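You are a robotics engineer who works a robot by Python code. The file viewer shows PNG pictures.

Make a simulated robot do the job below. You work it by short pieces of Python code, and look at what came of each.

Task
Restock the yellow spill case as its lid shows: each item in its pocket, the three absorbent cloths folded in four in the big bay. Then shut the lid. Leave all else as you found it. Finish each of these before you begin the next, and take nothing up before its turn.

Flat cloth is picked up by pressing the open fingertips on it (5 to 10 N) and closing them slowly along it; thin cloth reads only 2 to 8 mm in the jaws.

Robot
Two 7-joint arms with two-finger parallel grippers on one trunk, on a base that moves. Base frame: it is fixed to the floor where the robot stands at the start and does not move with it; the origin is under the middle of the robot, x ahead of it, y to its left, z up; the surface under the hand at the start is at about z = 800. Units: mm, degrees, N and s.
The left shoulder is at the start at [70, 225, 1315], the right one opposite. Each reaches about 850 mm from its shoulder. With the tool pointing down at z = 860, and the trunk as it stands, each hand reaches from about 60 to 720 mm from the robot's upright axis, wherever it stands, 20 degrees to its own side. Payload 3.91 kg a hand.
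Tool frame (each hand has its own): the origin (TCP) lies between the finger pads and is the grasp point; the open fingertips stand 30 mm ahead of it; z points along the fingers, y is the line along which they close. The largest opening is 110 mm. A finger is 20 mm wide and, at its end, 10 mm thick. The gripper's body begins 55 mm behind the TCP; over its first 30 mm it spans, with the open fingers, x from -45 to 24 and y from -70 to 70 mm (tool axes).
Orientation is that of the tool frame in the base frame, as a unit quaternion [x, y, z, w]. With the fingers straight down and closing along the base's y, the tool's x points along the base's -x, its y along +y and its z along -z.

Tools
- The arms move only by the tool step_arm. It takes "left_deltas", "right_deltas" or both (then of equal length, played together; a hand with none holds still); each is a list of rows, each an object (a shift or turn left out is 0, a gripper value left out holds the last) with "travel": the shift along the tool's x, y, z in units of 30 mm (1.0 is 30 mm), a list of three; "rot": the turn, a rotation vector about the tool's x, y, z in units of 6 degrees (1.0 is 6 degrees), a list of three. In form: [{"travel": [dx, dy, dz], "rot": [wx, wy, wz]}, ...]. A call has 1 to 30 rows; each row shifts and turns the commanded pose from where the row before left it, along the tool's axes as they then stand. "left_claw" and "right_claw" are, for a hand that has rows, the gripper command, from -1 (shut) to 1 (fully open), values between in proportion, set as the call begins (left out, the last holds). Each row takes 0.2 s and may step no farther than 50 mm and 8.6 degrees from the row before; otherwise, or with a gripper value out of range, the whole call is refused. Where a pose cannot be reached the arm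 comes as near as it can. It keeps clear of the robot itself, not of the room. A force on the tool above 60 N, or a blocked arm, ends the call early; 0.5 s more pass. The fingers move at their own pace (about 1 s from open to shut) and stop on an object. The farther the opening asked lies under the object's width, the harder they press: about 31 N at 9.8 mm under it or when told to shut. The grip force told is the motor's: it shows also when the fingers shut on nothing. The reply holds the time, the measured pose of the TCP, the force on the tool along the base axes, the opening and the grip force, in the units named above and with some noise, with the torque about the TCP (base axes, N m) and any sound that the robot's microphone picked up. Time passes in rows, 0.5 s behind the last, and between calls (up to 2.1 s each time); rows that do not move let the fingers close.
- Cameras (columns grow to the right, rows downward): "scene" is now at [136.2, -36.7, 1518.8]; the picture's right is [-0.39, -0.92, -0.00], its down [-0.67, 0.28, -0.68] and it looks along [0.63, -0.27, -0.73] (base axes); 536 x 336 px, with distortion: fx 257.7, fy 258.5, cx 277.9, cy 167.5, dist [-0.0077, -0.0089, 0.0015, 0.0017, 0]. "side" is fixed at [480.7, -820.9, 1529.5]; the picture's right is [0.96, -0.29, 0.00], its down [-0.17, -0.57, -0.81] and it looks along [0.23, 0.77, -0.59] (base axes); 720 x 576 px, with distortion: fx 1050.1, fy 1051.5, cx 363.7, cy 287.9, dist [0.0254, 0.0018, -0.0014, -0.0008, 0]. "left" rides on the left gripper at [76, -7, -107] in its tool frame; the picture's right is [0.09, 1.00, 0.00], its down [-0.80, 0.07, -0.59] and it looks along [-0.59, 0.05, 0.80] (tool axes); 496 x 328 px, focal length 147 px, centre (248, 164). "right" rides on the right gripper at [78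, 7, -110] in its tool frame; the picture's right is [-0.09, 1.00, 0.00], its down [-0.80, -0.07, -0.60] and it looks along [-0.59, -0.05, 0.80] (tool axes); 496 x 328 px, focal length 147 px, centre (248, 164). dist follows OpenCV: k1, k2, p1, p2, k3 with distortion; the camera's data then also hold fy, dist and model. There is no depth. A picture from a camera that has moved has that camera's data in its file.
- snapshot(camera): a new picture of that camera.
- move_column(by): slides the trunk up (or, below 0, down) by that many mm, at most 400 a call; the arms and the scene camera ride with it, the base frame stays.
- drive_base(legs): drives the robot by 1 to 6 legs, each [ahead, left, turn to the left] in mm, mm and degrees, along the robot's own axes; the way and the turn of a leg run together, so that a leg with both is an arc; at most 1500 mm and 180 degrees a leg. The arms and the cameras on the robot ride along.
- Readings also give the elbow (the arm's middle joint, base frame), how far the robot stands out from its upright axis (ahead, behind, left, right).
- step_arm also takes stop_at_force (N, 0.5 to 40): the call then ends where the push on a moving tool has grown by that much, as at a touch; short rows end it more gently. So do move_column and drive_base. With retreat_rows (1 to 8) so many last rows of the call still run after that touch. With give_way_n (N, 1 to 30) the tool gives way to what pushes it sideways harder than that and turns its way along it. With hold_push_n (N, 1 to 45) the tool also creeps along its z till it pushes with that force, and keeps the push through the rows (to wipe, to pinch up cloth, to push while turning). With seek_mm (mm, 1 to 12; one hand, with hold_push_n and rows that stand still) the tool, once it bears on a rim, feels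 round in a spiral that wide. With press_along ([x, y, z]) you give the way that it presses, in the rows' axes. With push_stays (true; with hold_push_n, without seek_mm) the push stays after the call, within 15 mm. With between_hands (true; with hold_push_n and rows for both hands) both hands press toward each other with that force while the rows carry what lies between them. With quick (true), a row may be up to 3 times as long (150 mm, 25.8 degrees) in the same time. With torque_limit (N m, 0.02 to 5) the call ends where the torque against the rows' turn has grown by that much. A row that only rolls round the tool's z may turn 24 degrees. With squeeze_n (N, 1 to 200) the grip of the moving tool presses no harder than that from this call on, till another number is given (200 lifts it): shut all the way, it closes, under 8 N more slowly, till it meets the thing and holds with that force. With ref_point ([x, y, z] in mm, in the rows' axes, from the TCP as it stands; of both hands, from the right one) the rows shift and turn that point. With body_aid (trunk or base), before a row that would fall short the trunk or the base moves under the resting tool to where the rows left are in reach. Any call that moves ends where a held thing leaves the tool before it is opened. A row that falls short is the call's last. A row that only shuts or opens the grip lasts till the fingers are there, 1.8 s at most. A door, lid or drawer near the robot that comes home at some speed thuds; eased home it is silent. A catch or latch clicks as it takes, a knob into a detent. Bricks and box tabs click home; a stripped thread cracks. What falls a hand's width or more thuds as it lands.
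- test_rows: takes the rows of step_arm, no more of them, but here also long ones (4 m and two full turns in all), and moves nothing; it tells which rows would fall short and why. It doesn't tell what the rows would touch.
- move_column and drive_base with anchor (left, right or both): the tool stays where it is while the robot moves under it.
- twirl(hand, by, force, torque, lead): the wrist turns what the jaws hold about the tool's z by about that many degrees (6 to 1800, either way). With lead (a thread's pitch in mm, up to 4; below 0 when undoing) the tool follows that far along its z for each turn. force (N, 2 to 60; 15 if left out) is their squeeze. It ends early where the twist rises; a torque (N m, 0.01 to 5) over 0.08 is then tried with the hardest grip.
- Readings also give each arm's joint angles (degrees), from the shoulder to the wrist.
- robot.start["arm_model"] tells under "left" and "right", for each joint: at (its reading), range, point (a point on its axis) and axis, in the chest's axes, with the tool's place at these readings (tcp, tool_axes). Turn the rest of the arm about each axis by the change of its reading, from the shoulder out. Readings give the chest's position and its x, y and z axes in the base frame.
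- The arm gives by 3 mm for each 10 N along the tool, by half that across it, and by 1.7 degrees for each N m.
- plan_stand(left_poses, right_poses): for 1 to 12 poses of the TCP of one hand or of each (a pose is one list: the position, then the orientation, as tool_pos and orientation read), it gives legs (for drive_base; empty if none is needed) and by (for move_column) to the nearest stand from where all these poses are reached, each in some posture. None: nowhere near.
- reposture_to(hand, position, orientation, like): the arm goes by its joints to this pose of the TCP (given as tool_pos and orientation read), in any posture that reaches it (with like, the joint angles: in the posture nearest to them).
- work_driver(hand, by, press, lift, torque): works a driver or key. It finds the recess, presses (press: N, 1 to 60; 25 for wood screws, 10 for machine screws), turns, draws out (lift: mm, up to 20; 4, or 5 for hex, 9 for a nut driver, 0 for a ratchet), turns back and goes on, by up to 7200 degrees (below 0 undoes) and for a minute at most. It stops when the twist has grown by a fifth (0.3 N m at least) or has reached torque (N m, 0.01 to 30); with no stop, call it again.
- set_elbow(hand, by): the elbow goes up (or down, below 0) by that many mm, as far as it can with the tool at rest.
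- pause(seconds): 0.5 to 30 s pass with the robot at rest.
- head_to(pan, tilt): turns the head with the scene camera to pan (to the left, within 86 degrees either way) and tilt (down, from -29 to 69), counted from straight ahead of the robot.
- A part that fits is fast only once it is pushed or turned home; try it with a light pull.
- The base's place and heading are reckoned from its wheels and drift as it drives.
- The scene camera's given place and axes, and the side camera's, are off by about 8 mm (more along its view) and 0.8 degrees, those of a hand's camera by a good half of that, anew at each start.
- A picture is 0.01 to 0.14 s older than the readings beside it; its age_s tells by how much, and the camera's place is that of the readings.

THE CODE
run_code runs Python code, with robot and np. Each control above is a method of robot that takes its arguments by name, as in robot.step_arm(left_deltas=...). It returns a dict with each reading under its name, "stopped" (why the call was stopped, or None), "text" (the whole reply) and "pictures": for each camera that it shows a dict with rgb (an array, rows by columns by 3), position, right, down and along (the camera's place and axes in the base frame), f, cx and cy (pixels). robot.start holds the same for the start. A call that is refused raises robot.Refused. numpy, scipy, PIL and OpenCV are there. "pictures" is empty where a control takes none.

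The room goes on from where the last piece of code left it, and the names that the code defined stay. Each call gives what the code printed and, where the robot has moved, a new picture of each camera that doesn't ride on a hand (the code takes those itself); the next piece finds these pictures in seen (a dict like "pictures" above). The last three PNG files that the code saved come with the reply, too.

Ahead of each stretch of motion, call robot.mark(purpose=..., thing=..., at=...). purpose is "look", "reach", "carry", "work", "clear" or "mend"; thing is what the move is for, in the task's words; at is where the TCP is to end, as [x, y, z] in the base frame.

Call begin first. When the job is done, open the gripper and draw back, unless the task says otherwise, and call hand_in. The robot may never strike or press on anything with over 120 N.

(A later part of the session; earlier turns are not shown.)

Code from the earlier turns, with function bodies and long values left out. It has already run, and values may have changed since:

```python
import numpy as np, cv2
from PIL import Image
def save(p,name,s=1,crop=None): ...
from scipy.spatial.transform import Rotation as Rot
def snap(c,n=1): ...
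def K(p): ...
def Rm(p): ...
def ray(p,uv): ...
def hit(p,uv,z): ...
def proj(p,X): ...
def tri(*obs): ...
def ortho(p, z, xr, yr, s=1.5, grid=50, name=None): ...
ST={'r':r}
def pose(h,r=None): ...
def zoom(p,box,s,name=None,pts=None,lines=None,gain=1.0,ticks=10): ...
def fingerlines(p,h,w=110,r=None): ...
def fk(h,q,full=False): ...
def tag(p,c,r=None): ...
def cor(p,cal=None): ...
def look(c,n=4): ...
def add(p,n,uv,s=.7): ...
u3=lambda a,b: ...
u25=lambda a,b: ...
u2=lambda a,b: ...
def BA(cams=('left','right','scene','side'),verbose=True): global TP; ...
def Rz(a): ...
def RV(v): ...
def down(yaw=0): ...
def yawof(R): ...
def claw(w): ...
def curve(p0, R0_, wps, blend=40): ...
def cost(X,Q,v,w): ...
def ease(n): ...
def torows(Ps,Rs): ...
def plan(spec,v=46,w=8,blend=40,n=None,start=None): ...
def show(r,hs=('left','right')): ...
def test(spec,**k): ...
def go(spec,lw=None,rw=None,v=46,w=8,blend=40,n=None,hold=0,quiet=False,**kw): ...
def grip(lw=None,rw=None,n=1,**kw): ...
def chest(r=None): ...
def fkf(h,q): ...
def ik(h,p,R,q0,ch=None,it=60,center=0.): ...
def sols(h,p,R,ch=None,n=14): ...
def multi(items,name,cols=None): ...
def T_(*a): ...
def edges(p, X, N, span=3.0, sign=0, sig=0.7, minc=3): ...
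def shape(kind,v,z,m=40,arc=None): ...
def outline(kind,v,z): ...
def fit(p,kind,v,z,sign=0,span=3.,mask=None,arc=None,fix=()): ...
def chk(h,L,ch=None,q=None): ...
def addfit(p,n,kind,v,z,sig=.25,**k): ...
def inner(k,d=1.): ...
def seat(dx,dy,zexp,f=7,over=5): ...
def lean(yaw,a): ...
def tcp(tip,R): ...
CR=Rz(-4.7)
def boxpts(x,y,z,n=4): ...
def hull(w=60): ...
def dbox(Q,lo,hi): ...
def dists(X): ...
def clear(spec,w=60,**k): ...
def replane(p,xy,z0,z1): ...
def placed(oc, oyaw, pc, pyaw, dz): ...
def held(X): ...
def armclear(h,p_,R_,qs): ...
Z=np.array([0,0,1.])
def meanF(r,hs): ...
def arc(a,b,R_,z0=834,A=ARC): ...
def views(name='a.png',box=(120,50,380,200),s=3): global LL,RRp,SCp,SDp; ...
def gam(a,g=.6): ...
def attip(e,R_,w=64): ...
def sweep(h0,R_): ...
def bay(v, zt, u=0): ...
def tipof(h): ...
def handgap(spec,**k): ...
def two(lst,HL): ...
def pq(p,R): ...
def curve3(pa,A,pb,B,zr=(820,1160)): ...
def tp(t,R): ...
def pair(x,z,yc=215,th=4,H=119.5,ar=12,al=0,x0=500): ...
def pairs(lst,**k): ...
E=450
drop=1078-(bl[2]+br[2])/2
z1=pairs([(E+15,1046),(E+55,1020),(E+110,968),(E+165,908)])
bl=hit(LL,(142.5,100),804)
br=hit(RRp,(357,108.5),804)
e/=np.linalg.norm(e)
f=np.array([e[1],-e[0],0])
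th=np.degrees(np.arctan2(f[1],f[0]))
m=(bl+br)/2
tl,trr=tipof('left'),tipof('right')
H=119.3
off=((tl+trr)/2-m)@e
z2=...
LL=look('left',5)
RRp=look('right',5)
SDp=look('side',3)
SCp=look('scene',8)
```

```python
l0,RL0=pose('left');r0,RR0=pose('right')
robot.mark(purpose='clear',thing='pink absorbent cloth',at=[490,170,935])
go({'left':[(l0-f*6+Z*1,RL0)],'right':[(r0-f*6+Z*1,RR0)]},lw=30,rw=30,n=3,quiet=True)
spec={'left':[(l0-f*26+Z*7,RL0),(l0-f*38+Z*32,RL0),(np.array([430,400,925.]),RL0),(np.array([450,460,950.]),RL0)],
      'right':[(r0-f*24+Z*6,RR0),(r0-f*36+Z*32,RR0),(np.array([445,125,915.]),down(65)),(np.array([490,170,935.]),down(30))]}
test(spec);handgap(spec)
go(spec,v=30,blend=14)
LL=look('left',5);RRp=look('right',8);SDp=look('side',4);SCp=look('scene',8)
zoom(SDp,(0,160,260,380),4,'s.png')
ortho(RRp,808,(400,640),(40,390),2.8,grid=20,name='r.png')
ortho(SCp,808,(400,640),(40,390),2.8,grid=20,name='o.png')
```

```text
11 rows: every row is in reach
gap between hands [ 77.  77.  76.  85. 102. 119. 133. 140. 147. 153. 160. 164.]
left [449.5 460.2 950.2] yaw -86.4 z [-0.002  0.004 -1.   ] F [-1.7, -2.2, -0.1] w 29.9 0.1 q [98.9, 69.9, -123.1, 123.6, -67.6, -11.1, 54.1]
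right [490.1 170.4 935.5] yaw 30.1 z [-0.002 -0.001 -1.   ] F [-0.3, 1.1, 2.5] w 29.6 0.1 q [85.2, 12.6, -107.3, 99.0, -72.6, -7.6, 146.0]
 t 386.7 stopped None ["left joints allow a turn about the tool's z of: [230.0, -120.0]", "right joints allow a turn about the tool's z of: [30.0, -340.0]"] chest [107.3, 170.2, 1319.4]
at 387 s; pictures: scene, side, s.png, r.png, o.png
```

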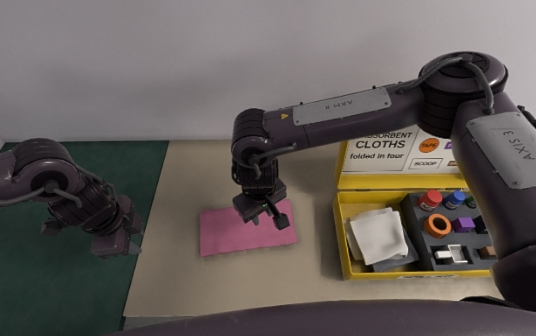

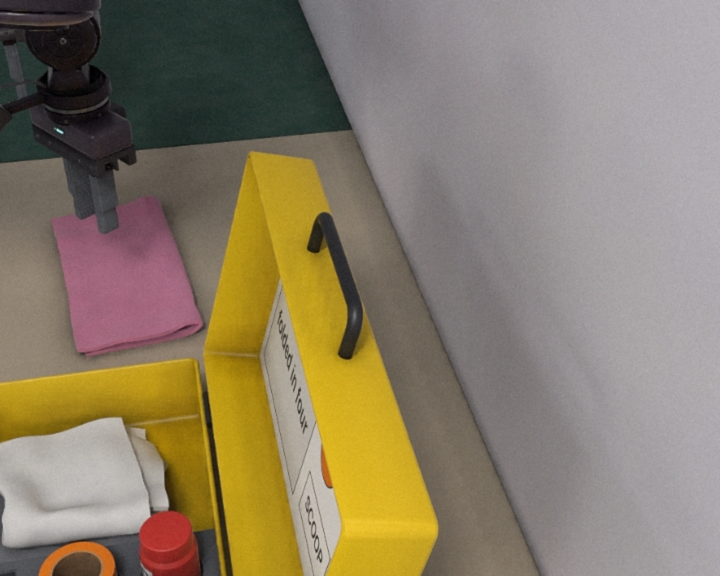

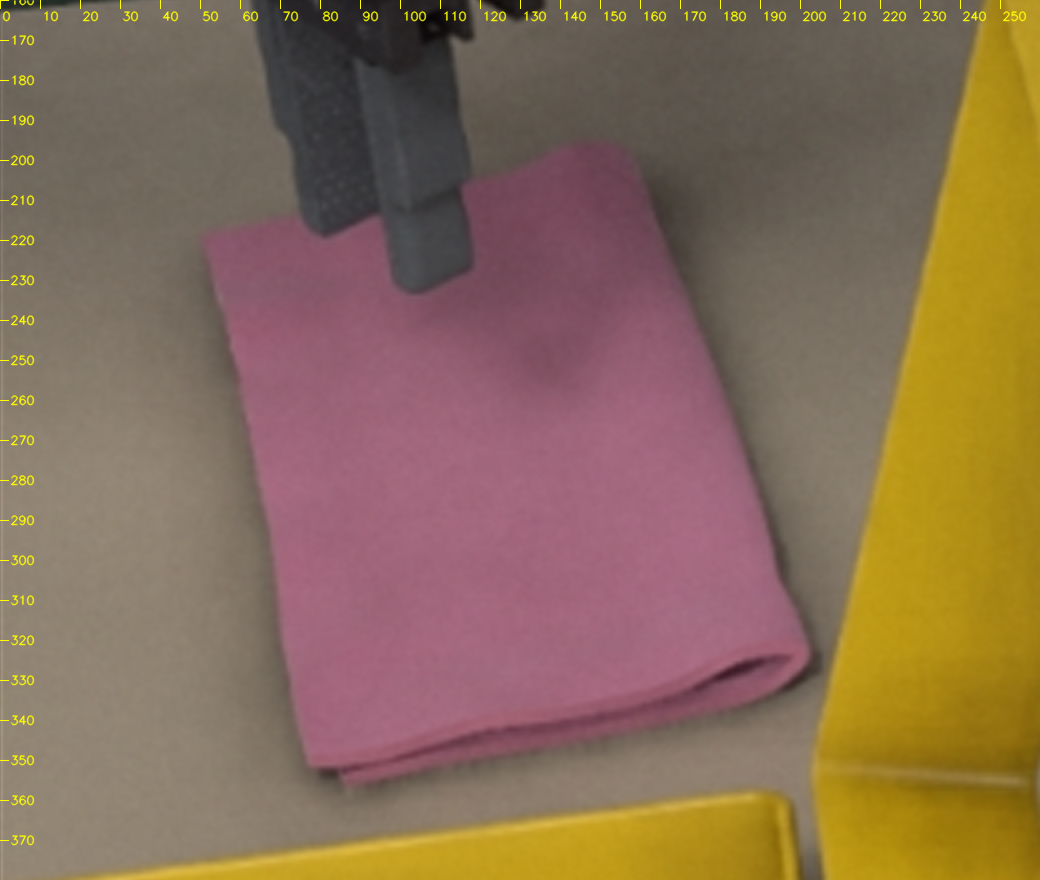

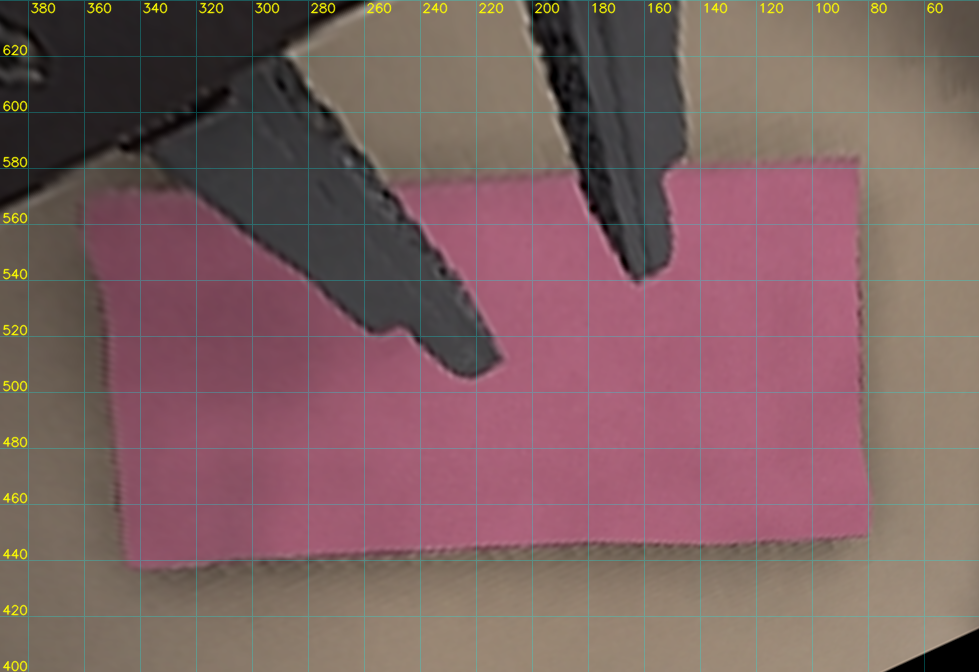

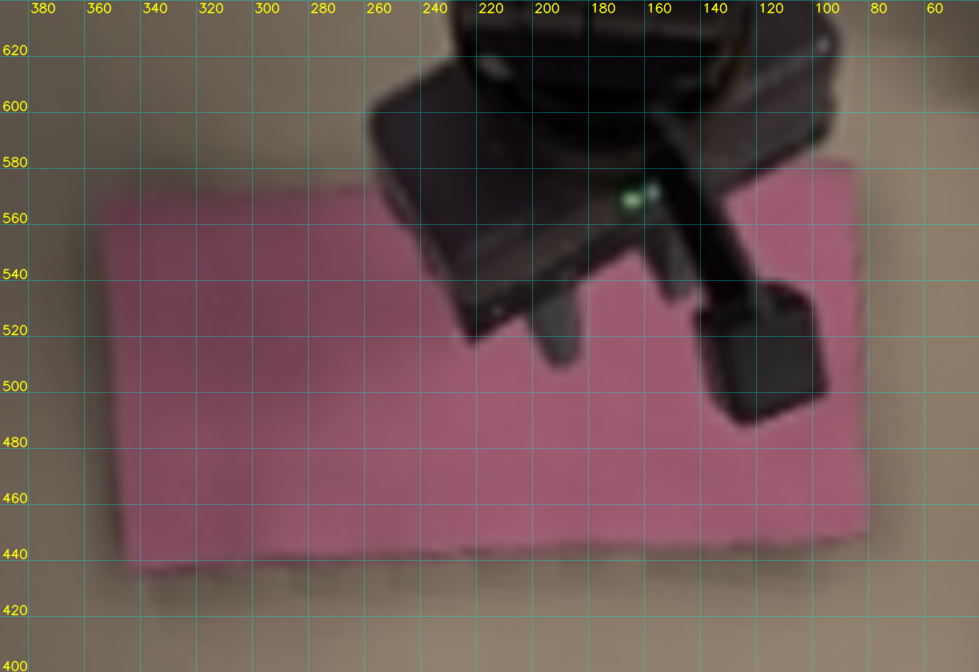

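```python
pm=np.array([509.5,225.,0]);RM=down(2.8)
spec={'right':[(pm+np.array([0,-10,885]),down(8)),(pm+Z*860,RM),(pm+Z*840,RM)]}
test(spec)
robot.mark(purpose='reach',thing='pink absorbent cloth',at=list(pm+Z*840))
go(spec,rw=54,v=30,blend=18)
robot.mark(purpose='work',thing='pink absorbent cloth',at=list(pm+Z*838))
grip(rw=54,n=3,hold_push_n=8,push_stays=True)
grip(rw=0,n=7,hold_push_n=8,squeeze_n=30)
RRp=look('right',4);SDp=look('side',4)
zoom(RRp,(80,40,420,200),3,'r.png',gain=1.0,ticks=20)
zoom(SDp,(0,160,260,380),4,'s.png')
```

```text
5 rows: every row is in reach
right [509.2 224.9 840.2] yaw 2.8 z [ 0.004  0.004 -1.   ] F [1.0, -2.0, 4.0] w 53.6 0.0 q [72.5, -0.4, -110.2, 74.2, -65.8, -11.9, 162.6]
 t 388.4 stopped None ["right joints allow a turn about the tool's z of: [30.0, -360.0]"] chest [107.4, 170.4, 1318.9]
right [509.1 224.9 838. ] yaw 2.9 z [ 0.004  0.002 -1.   ] F [1.0, -1.6, 6.8] w 53.6 0.1 q [72.3, -0.5, -110.3, 73.8, -65.6, -12.0, 162.3]
 t 389.5 stopped None ["right joints allow a turn about the tool's z of: [30.0, -360.0]"] chest [107.1, 170.3, 1318.9]
right [509.3 226.1 837.4] yaw 2.7 z [-0.     0.006 -1.   ] F [0.4, 0.7, 7.7] w 8.7 31.0 q [72.0, -0.6, -110.0, 73.3, -65.6, -11.8, 162.0]
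 t 392.2 stopped None ["right joints allow a turn about the tool's z of: [30.0, -360.0]"] chest [106.7, 170.5, 1318.9]
at 392 s; pictures: scene, side, r.png, s.png
```

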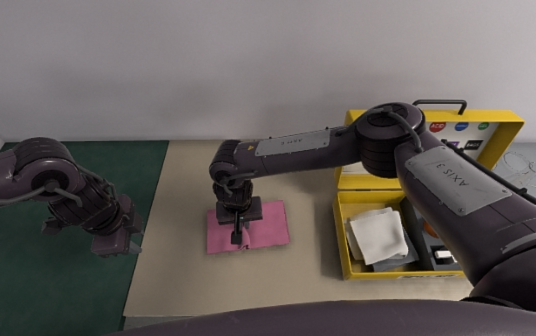

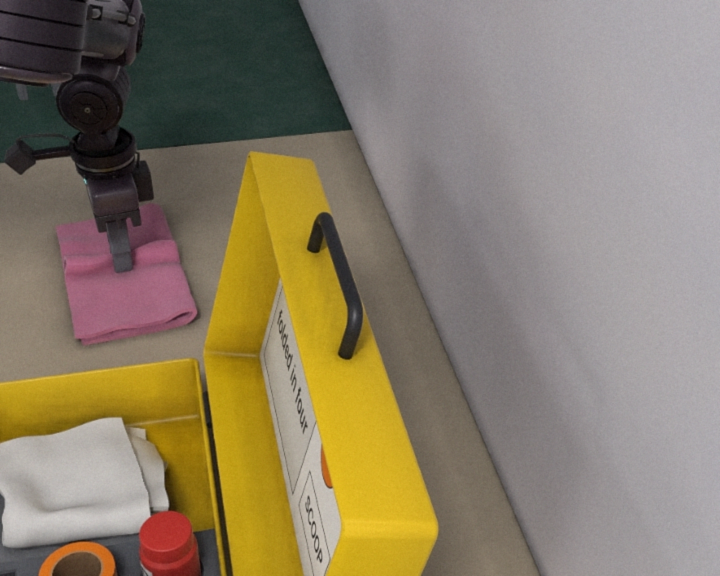

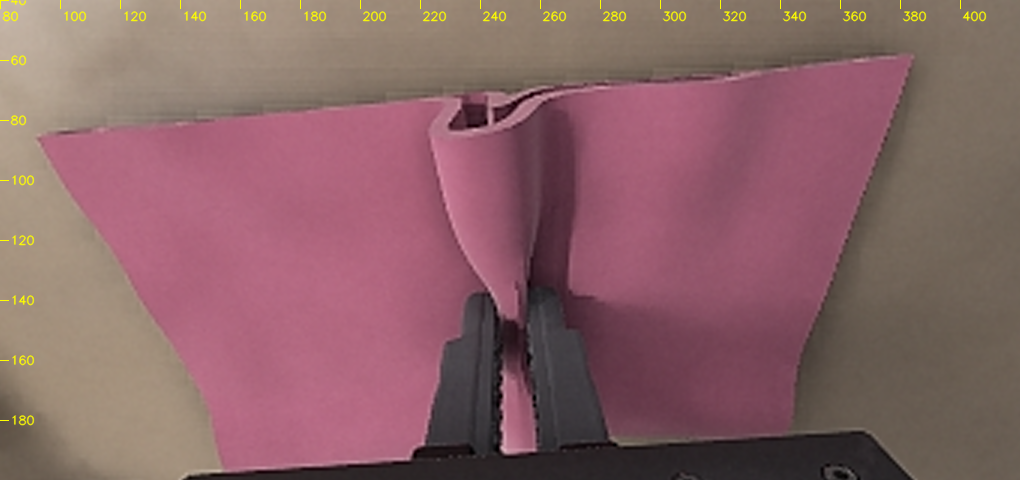

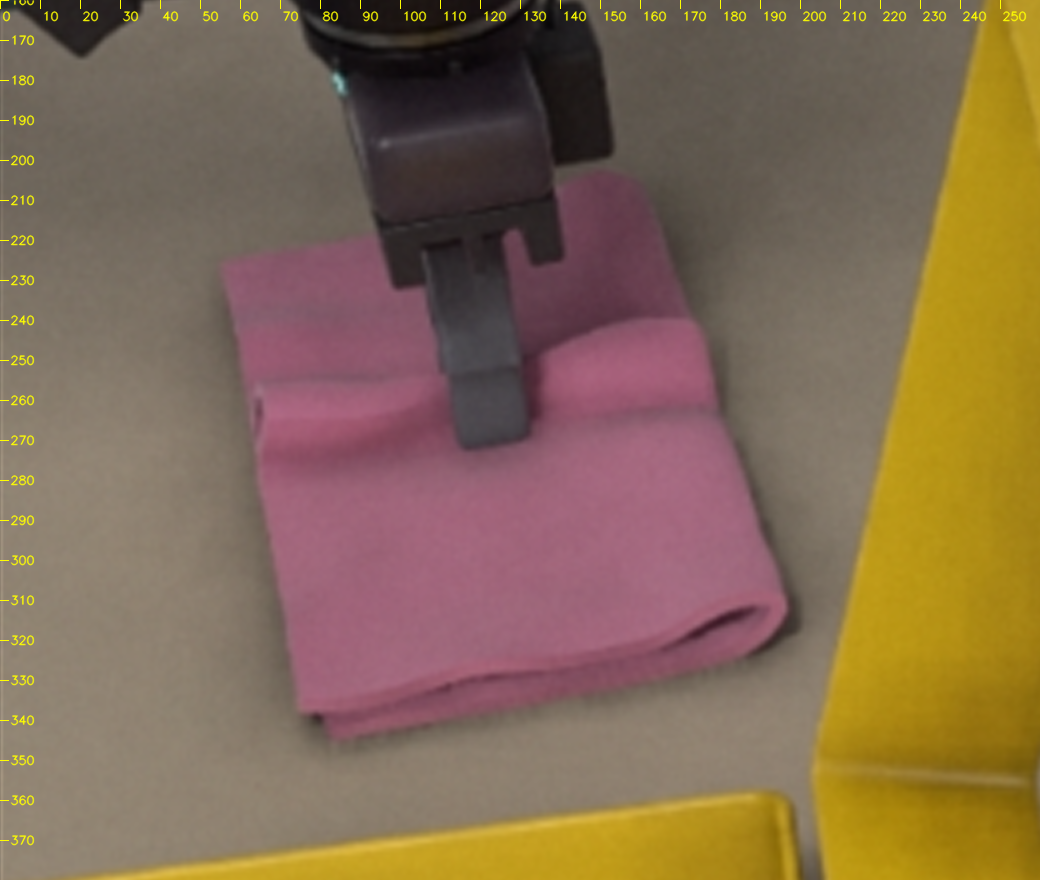

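```python
r0=pose('right')[0]
RB3=down(-3)
s1={'right':[(r0+np.array([-2,-3,42]),down(6)),(np.array([488,198,950.]),down(12)),(np.array([462,130,992.]),down(12))]}
s2={'right':[(bay(-100,960,3),down(9)),(bay(-30,956,3),down(3)),(bay(35,937,3),RB3),(bay(98,908,3),RB3),(bay(143,874,3),RB3)]}
full={'right':s1['right']+s2['right']};test(full);clear(full,w=10)
robot.mark(purpose='carry',thing='pink absorbent cloth',at=list(bay(143,874,3)))
go(s1,v=28,blend=30)
RRp=look('right',4);SDp=look('side',4)
zoom(RRp,(150,40,350,200),4,'r.png',gain=1.0,ticks=20)
zoom(SDp,(0,140,220,360),4,'s.png')
```

```text
13 rows: every row is in reach
right 13 rows; clearance {'lid': (90, 'body', 13), 'case': (-1, 'finger', 13), 'wall': (266, 'wrist', 0), 'bottles': (40, 'body', 13)}
right [461.2 129.  990.3] yaw 11.9 z [ 0.  0. -1.] F [0.4, 2.4, 0.7] w 8.7 31.2 q [93.5, 21.4, -106.6, 115.0, -74.7, -3.6, 170.9]
 t 394.4 stopped None ["right joints allow a turn about the tool's z of: [0.0, -360.0]"] chest [107.1, 169.4, 1320.7]
at 396 s; pictures: scene, side, r.png, s.png
```

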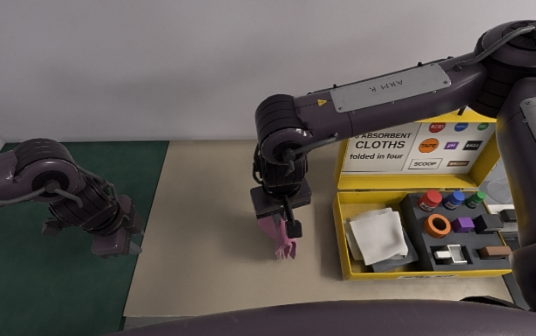

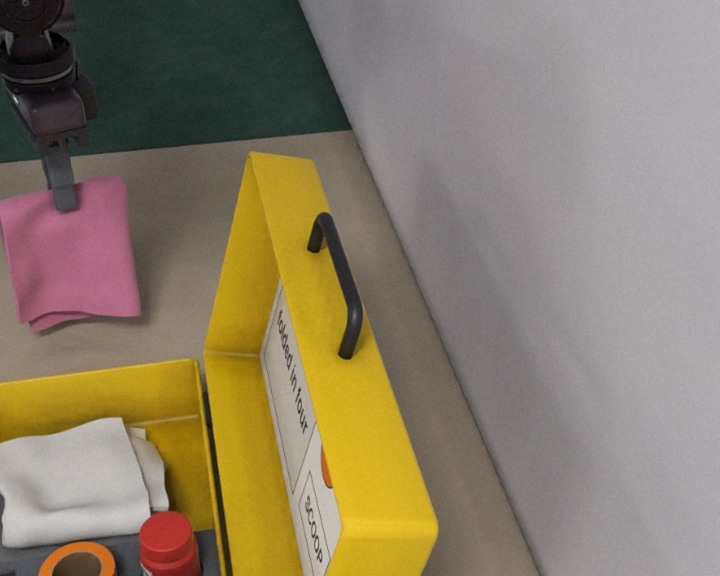

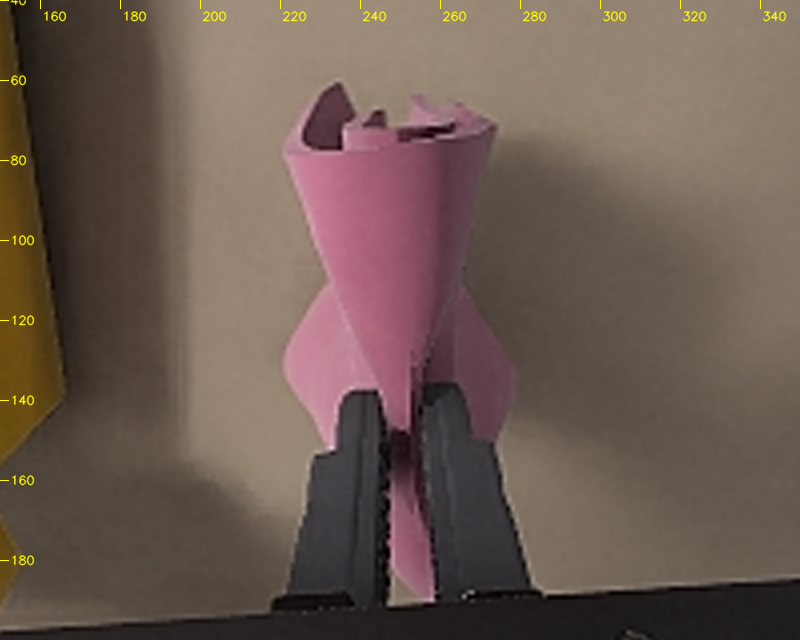

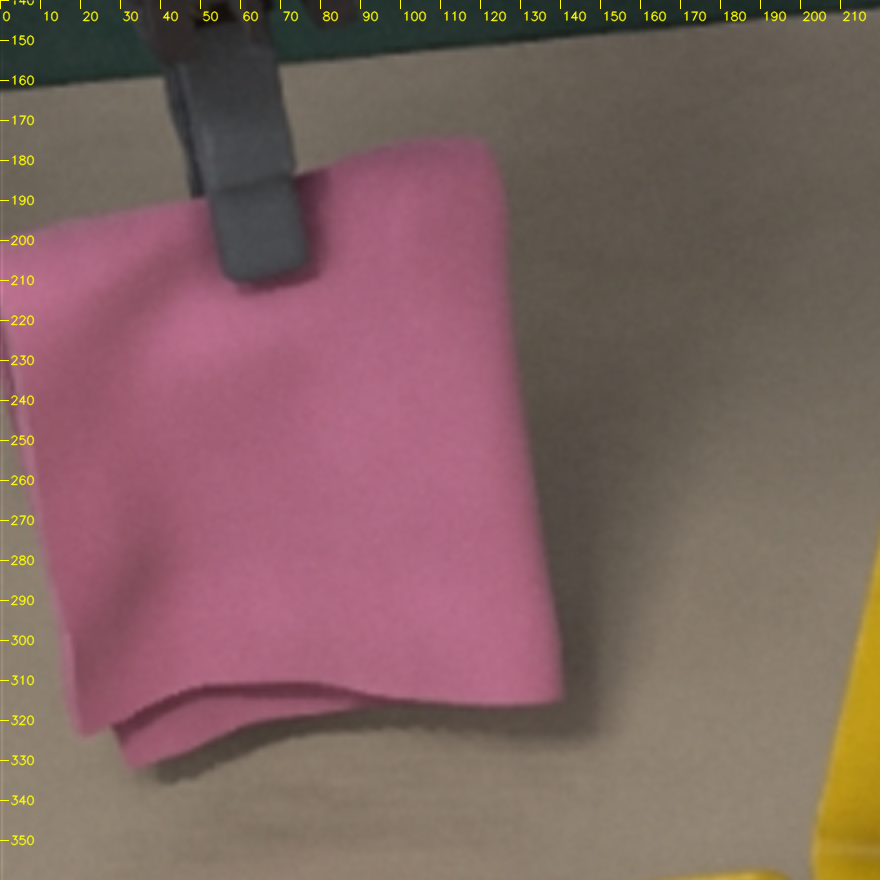

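```python
go(s2,v=26,blend=30)
RRp=look('right',4);SDp=look('side',4);SCp=look('scene',6)
zoom(RRp,(120,0,400,200),3.5,'r.png',gain=1.0,ticks=20)
zoom(SDp,(0,330,260,576),3.5,'s.png',gain=1.2)
zoom(SCp,(325,180,445,290),8,'c.png',gain=1.2)
```

```text
right [ 433.8 -177.2  904.7] yaw -3.2 z [-0.002  0.    -1.   ] F [2.3, 0.2, 0.3] w 8.7 30.7 q [87.4, 79.4, -119.7, 117.7, -60.9, -14.9, 128.0]
 t 399.3 stopped None ["right joints allow a turn about the tool's z of: [40.0, -300.0]"] chest [106.2, 167.8, 1320.0]
at 399 s; pictures: scene, side, r.png, s.png, c.png
```

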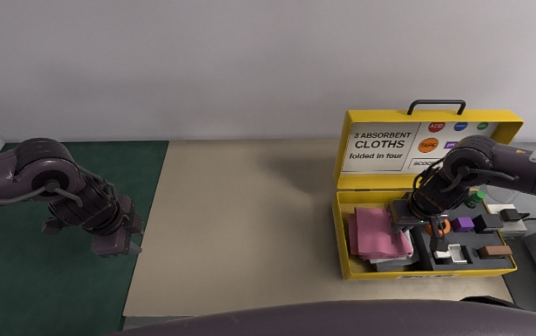

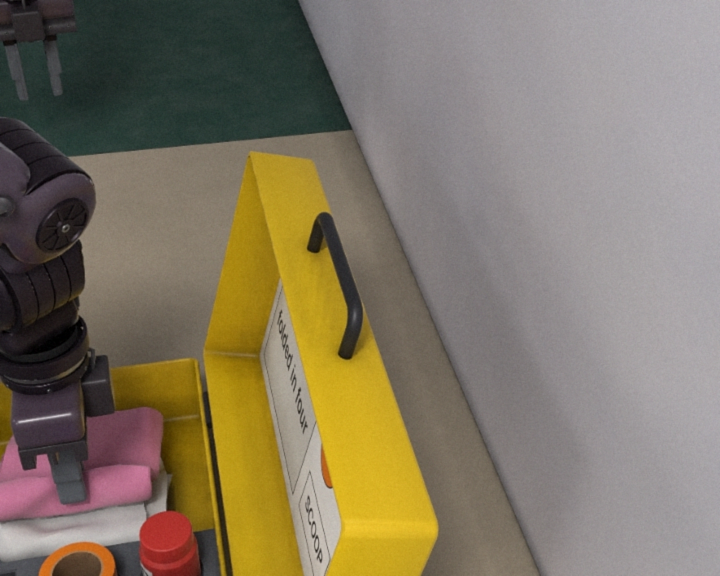

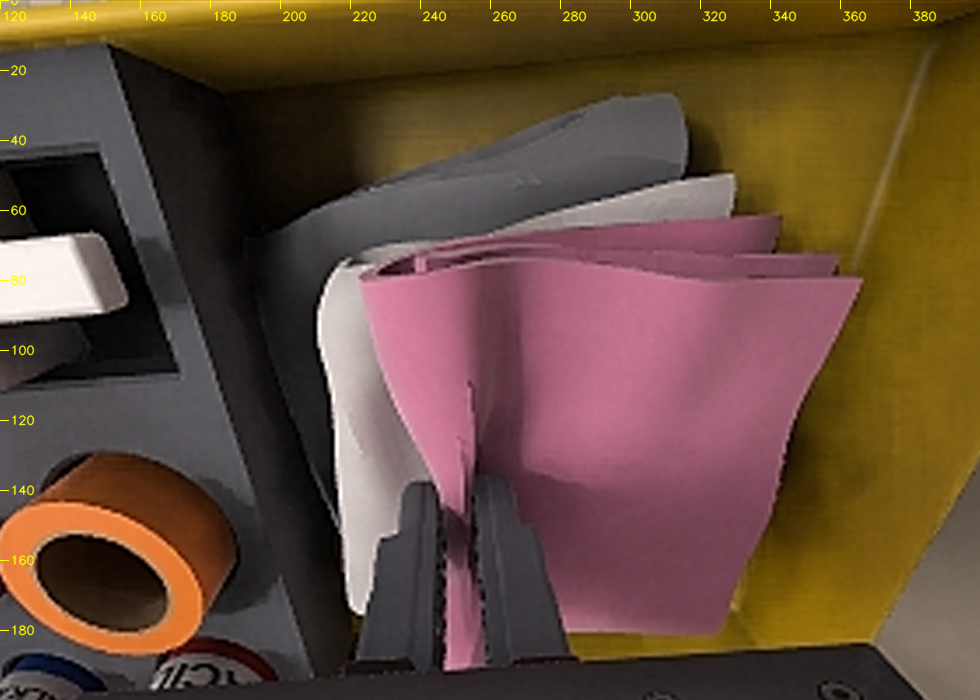

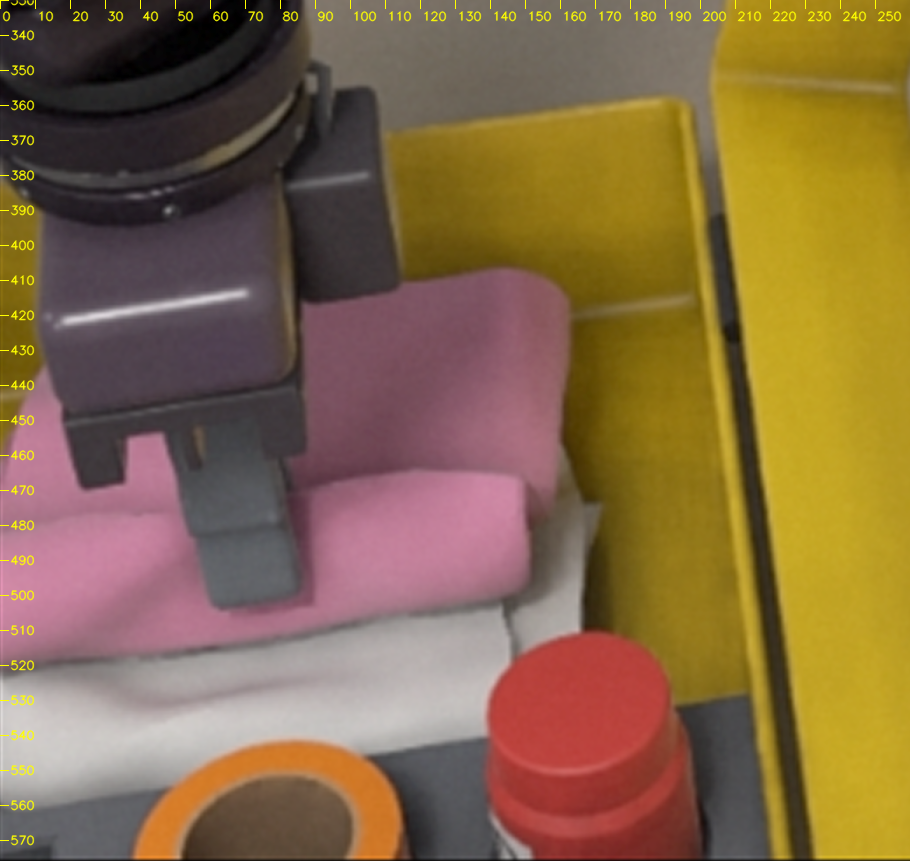

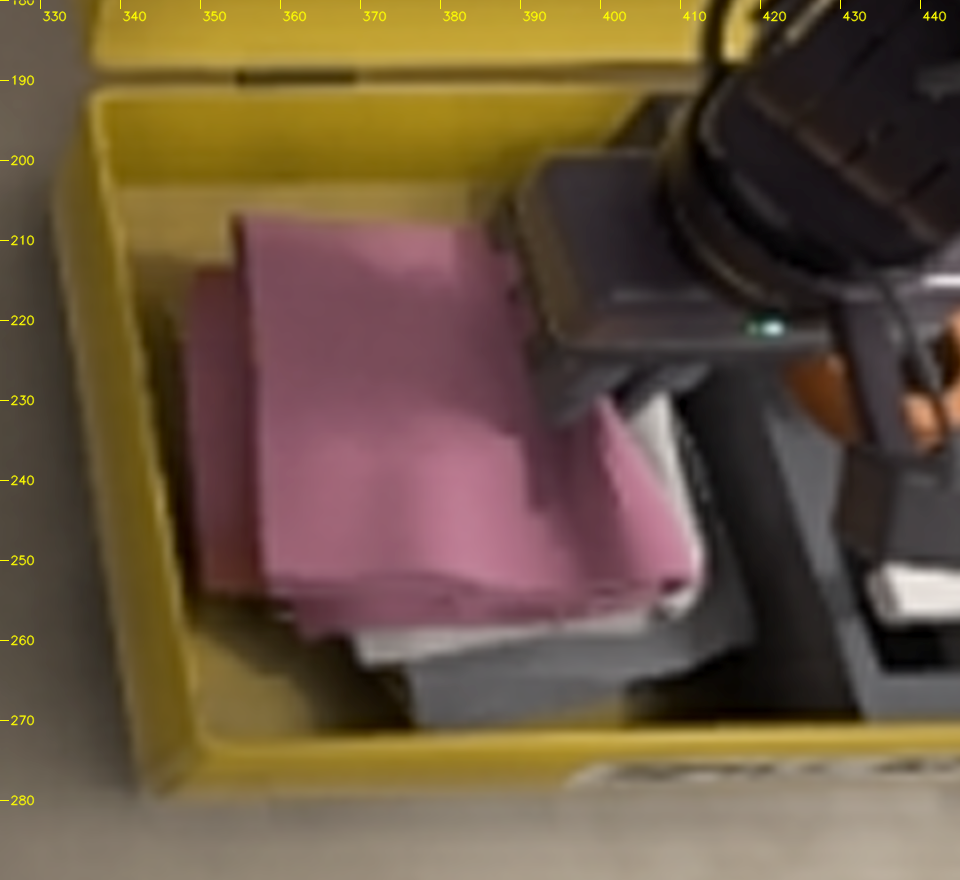

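```python
s1={'right':[(bay(152,873,3),RB3)]}
s2={'right':[(bay(165,881,3),RB3),(bay(178,899,3),RB3),(bay(176,935,3),RB3),(bay(170,1000,0),down(8))]}
clear({'right':s1['right']+s2['right']},w=36);test({'right':s1['right']+s2['right']})
robot.mark(purpose='clear',thing='pink absorbent cloth',at=list(bay(170,1000)))
go(s1,rw=36,n=4,quiet=True)
go(s2,v=20,blend=12)
RRp=look('right',6);SDp=look('side',4);SCp=look('scene',8)
zoom(RRp,(80,0,360,200),4,'r.png',gain=1.0,ticks=20)
zoom(SDp,(0,330,260,576),3.5,'s.png',gain=1.2)
zoom(SCp,(325,85,535,290),5,'c.png',gain=1.2)
```

```text
right 5 rows; clearance {'lid': (90, 'body', 0), 'case': (0, 'finger', 0), 'wall': (307, 'wrist', 0), 'bottles': (40, 'body', 0)}
5 rows: every row is in reach
right [ 427.9 -202.5 1029.9] yaw 8.1 z [-0.004 -0.004 -1.   ] F [-0.8, 2.3, 0.7] w 35.7 0.0 q [1.2, 99.3, -11.5, 128.6, -76.4, 0.7, 119.7]
 t 405.9 stopped None ["right joints allow a turn about the tool's z of: [50.0, -300.0]"] chest [106.1, 167.7, 1318.7]
at 406 s; pictures: scene, side, r.png, s.png, c.png
```

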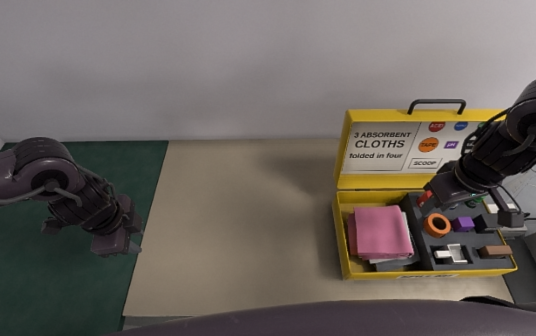

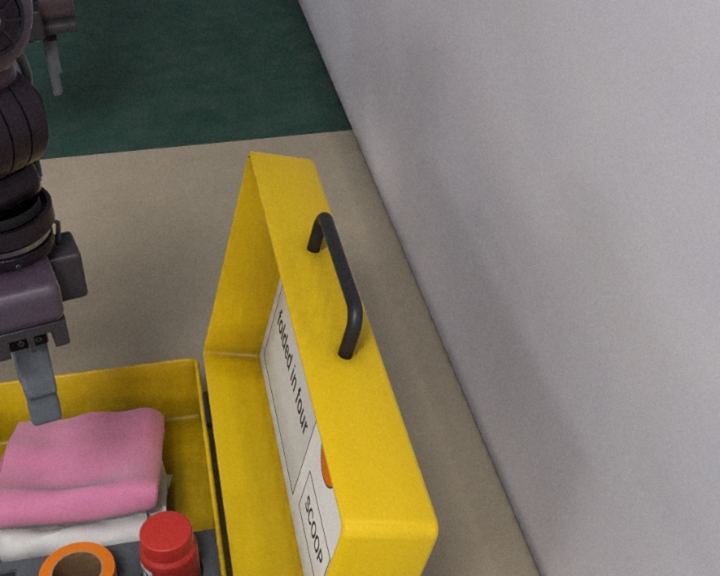

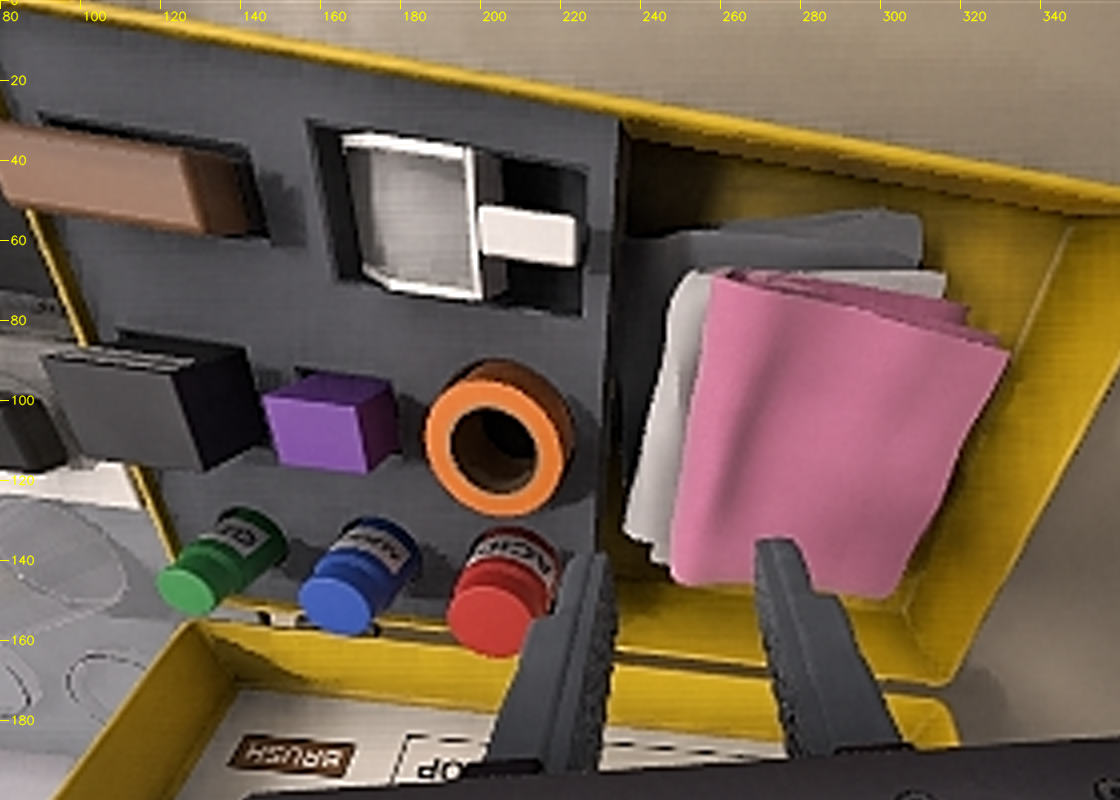

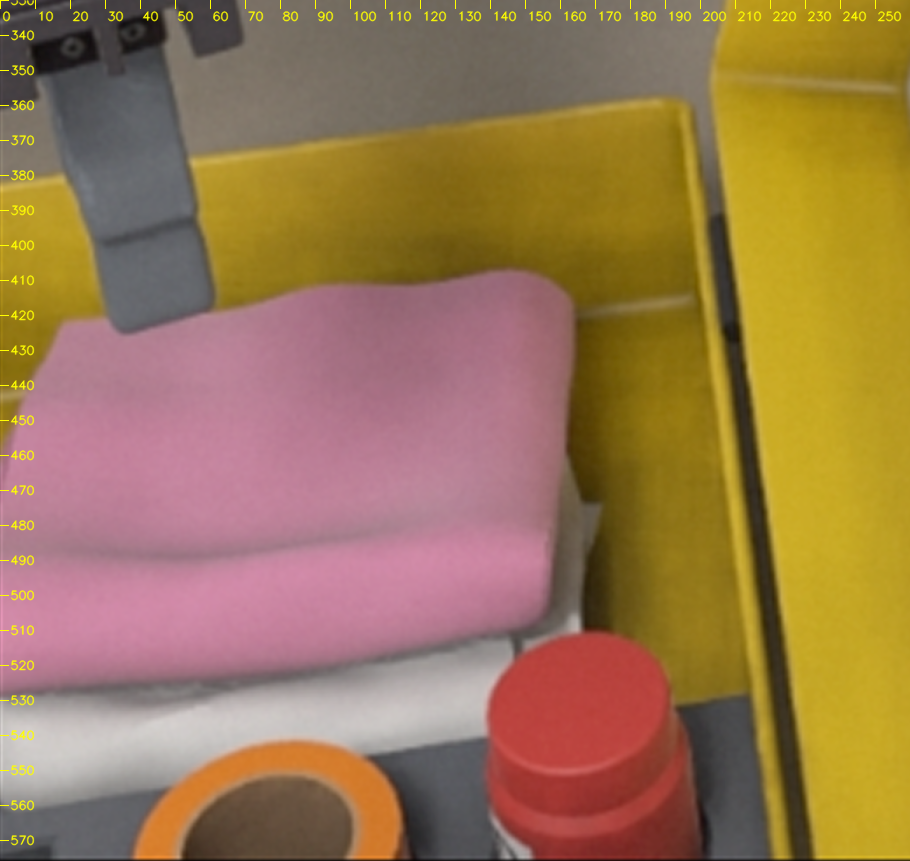

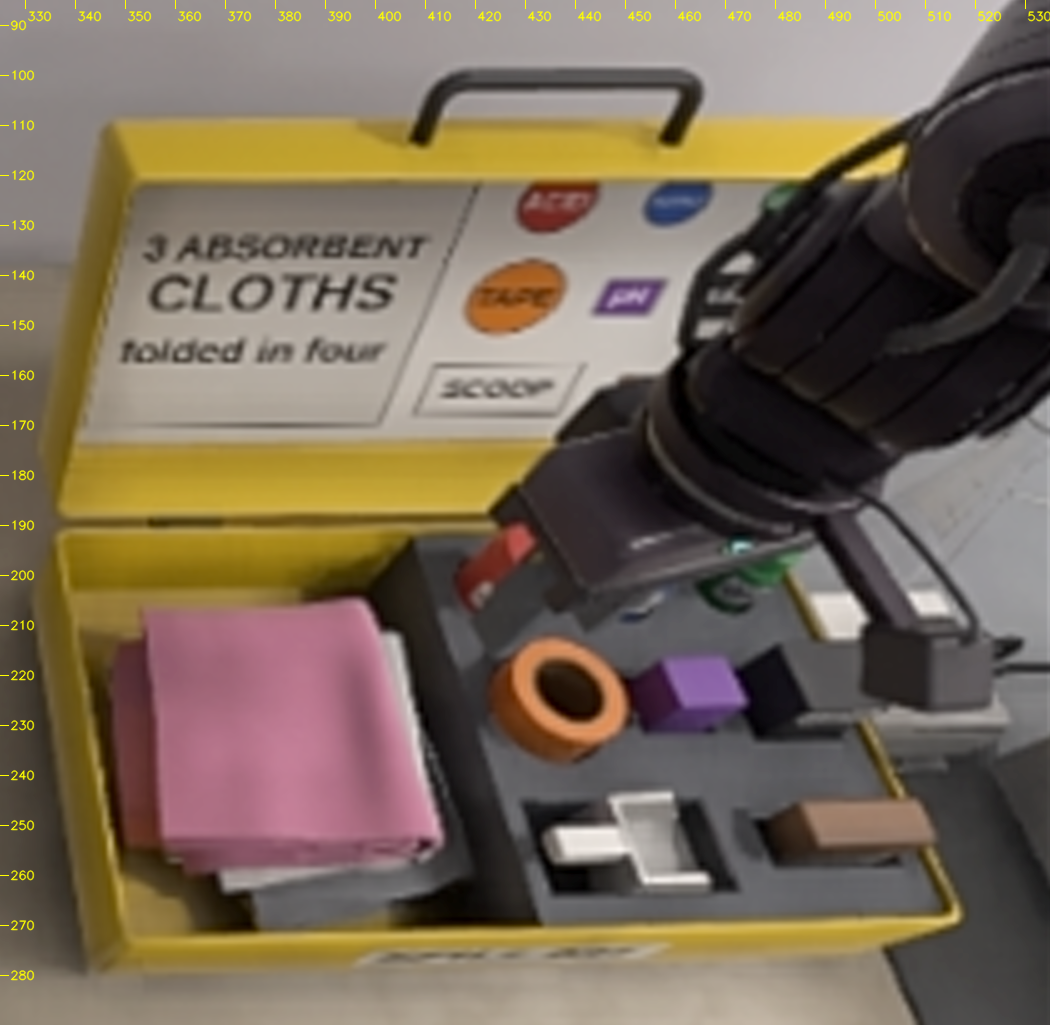

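```python
print('pink loop near',T_((RRp,(258,69.5)),(SCp,(412.5,252.5))))
print('pink far',T_((RRp,(250,145.5)),(SCp,(396.5,205))))
print('pink tail',T_((RRp,(332,88)),(SCp,(357.5,252.3)),(SDp,(18,422))))
SCp=look('scene',14);SDp=look('side',8);RRp=look('right',10)
zoom(SCp,(395,88,480,128),12,'c.png',gain=1.2)
zoom(SDp,(290,195,385,375),6,'s.png',gain=1.2)
zoom(SDp,(180,335,260,576),4.5,'r.png',gain=1.2)
```

```text
[ 371.7 -193.6  872.8] 1.0
pink loop near [ 371.7 -193.6  872.8]
[ 500.  -198.6  874. ] 0.1
pink far [ 500.  -198.6  874. ]
[391.1 -64.8 854.2] 1.9
pink tail [391.1 -64.8 854.2]
at 406 s; pictures: c.png, s.png, r.png
```

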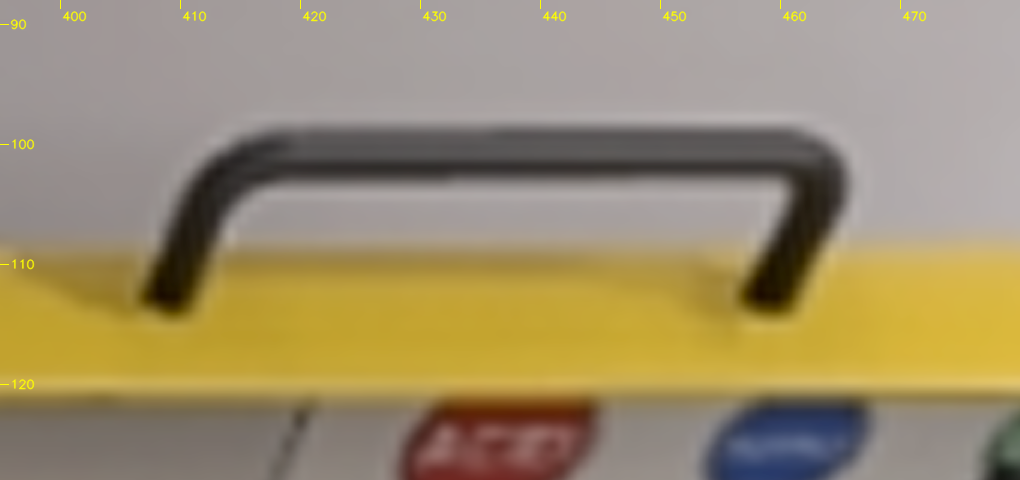

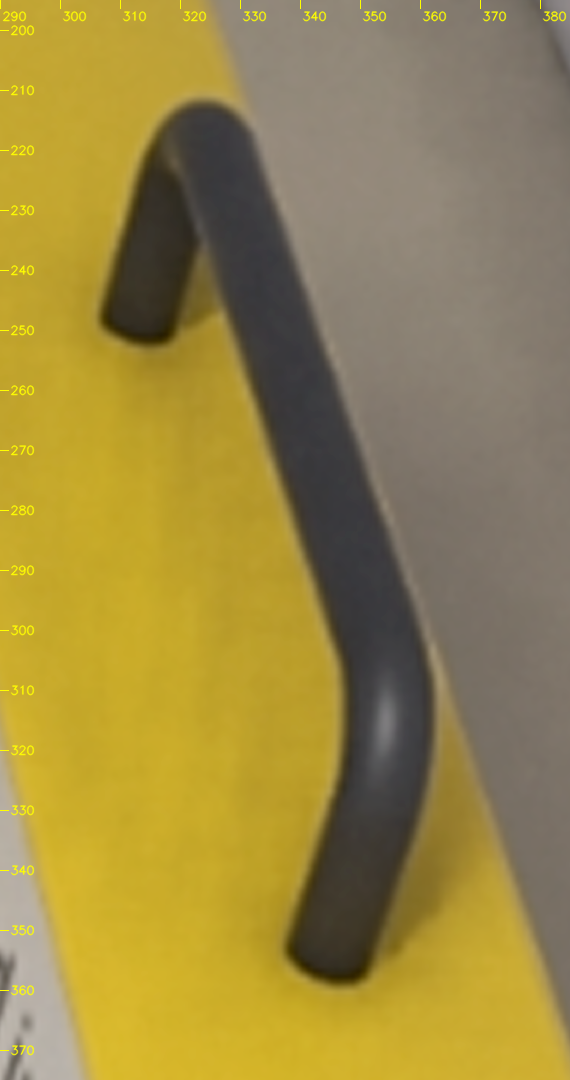

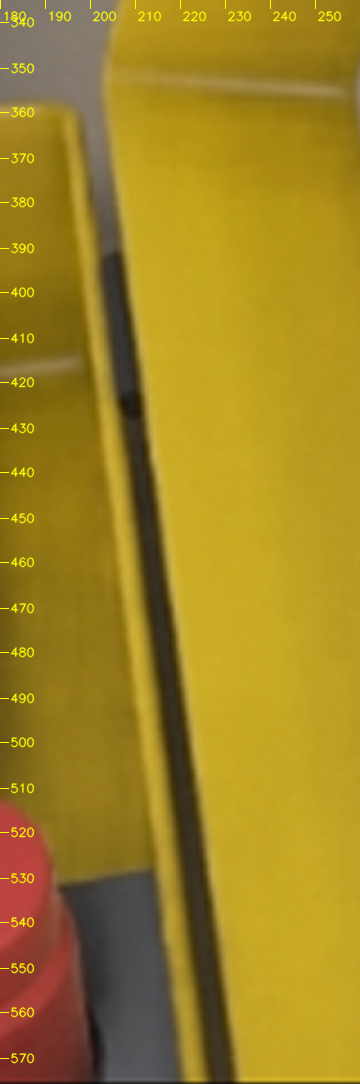

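```python
fl=T_((SCp,(408.8,113)),(SDp,(313,248.5)));fr=T_((SCp,(458.8,112.8)),(SDp,(344.5,354)))
Bar=curve3(SCp,[(422,100.9),(438,100.8),(456,100.7)],SDp,[(324.5,218),(329,232),(341,266),(352,298),(355,308)],zr=(1080,1160))
print('hinge');h1=T_((SCp,(354.5,189.3)),(SDp,(204.8,393)));h2=T_((SCp,(369,189.2)),(SDp,(209.3,425)))
print('lid corners');lc1=T_((SCp,(351.5,121)),(SDp,(249.5,153)));lc2=T_((SCp,(337,187.3)),(SDp,(204,351)))
print('case corner');cc=T_((SCp,(336.5,191.8)),(SDp,(196,359.5)))
print(hit(SCp,(350,273),875),hit(SCp,(516.5,268.5),875))
r=ST['r'];print(r['trunk travel left (down, up)'],r['right_elbow'])
```

```text
[ 636.5 -195.1 1083.7] 1.0
[ 626.9 -315.3 1082.7] 1.4
(422, 100.9) [ 641. -214. 1116.] res 0.2 [326. 223.]
(438, 100.8) [ 639. -250. 1116.] res 0.1 [336. 252.]
(456, 100.7) [ 635. -292. 1116.] res 0.3 [348. 288.]
hinge
[556.6 -96.9 875.4] 1.5
[ 553.4 -138.2  874.6] 1.5
lid corners
[ 619.1  -51.6 1088.7] 1.2
[564.5 -46.9 882.4] 1.1
case corner
[556.1 -45.4 872.4] 0.8
[341.86965707 -27.01053345 875.        ] [ 308.73255731 -429.23237767  875.        ]
[-814.0, 126.0] [193.0, -353.0, 1364.0]
at 406 s; pictures: none, as the robot has not moved
```

```python
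A_=CR@np.array([1.,0,0]);B_=CR@np.array([0,1.,0])
b0=np.array([638.3,-255,1116.]);hg=np.array([555,-117.5,875.]);hg=hg+B_*((b0-hg)@B_)
Rb=np.linalg.norm(b0-hg);ph0=np.degrees(np.arctan2((b0-hg)@A_,(b0-hg)[2]));print(hg,Rb,ph0)
def lidpose(d,be0=0,be1=18,ga=22,back=0):
    ph=np.radians(ph0-d);b=hg+Rb*(np.sin(ph)*A_+np.cos(ph)*Z)
    be=be0+(be1-be0)*d/105.3
    R=Rot.from_rotvec(-np.radians(be)*B_).as_matrix()@lean(85.3,-ga)
    return (b-(14+back)*R[:,2],R)
for kw in (dict(be0=0,be1=18,ga=22),dict(be0=0,be1=5,ga=15),dict(be0=-8,be1=25,ga=25)):
    print(kw)
    ap={'right':[(np.array([470,-235,1140.]),lean(45,-8)),(lidpose(0,back=62,**kw)[0]-A_*45,lean(78,-18)),lidpose(0,back=48,**kw),lidpose(0,**kw)]}
    test(ap)
    ar_={'right':ap['right']+[lidpose(d,**kw) for d in np.linspace(10,105.3,10)]}
    test(ar_)
clear(ap,w=40)
```

```text
[ 544.33060956 -247.27430978  875.        ] 258.7874274922578 21.366929916240373
{'be0': 0, 'be1': 18, 'ga': 22}
13 rows: every row is in reach
23 rows: every row is in reach
{'be0': 0, 'be1': 5, 'ga': 15}
13 rows: every row is in reach
23 rows: every row is in reach
{'be0': -8, 'be1': 25, 'ga': 25}
13 rows: every row is in reach
23 rows: every row is in reach
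right 13 rows; clearance {'lid': (-4, 'finger', 13), 'case': (125, 'finger', 0), 'wall': (64, 'wrist', 12), 'bottles': (90, 'finger', 0)}
at 406 s; pictures: scene, side
```

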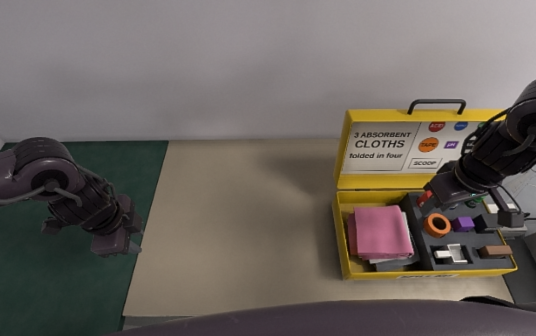

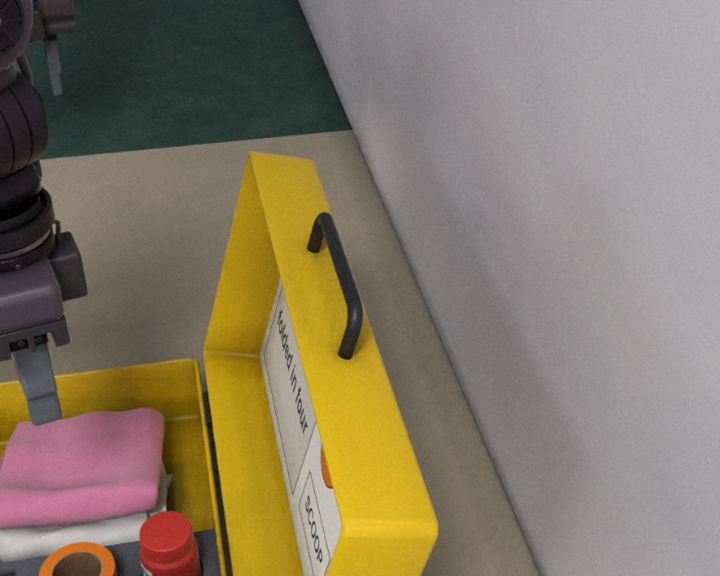

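```python
LK=dict(be0=0,be1=26,ga=22)
ap={'right':[(np.array([470,-235,1145.]),lean(45,-8)),(lidpose(0,back=66,**LK)[0]-A_*45,lean(78,-18)),lidpose(0,back=50,**LK),lidpose(0,**LK)]}
test({'right':ap['right']+[lidpose(d,**LK) for d in np.linspace(10,105.3,10)]})
rows,tr=plan(ap,v=34,w=8,blend=22)
print((tr['right'][0]+30*tr['right'][1][:,:,2]).round(0))
clear({'right':ap['right'][:-1]},w=42,v=34,blend=22)
```

```text
23 rows: every row is in reach
[[ 428. -203. 1000.]
 [ 434. -206. 1014.]
 [ 443. -213. 1039.]
 [ 453. -219. 1063.]
 [ 462. -225. 1087.]
 [ 473. -231. 1109.]
 [ 496. -240. 1124.]
 [ 524. -249. 1135.]
 [ 551. -258. 1145.]
 [ 579. -267. 1156.]
 [ 609. -270. 1156.]
 [ 635. -264. 1140.]
 [ 638. -255. 1115.]
 [ 639. -249. 1101.]]
right 12 rows; clearance {'lid': (16, 'finger', 12), 'case': (125, 'finger', 0), 'wall': (88, 'body', 12), 'bottles': (90, 'finger', 0)}
at 406 s; pictures: scene, side
```

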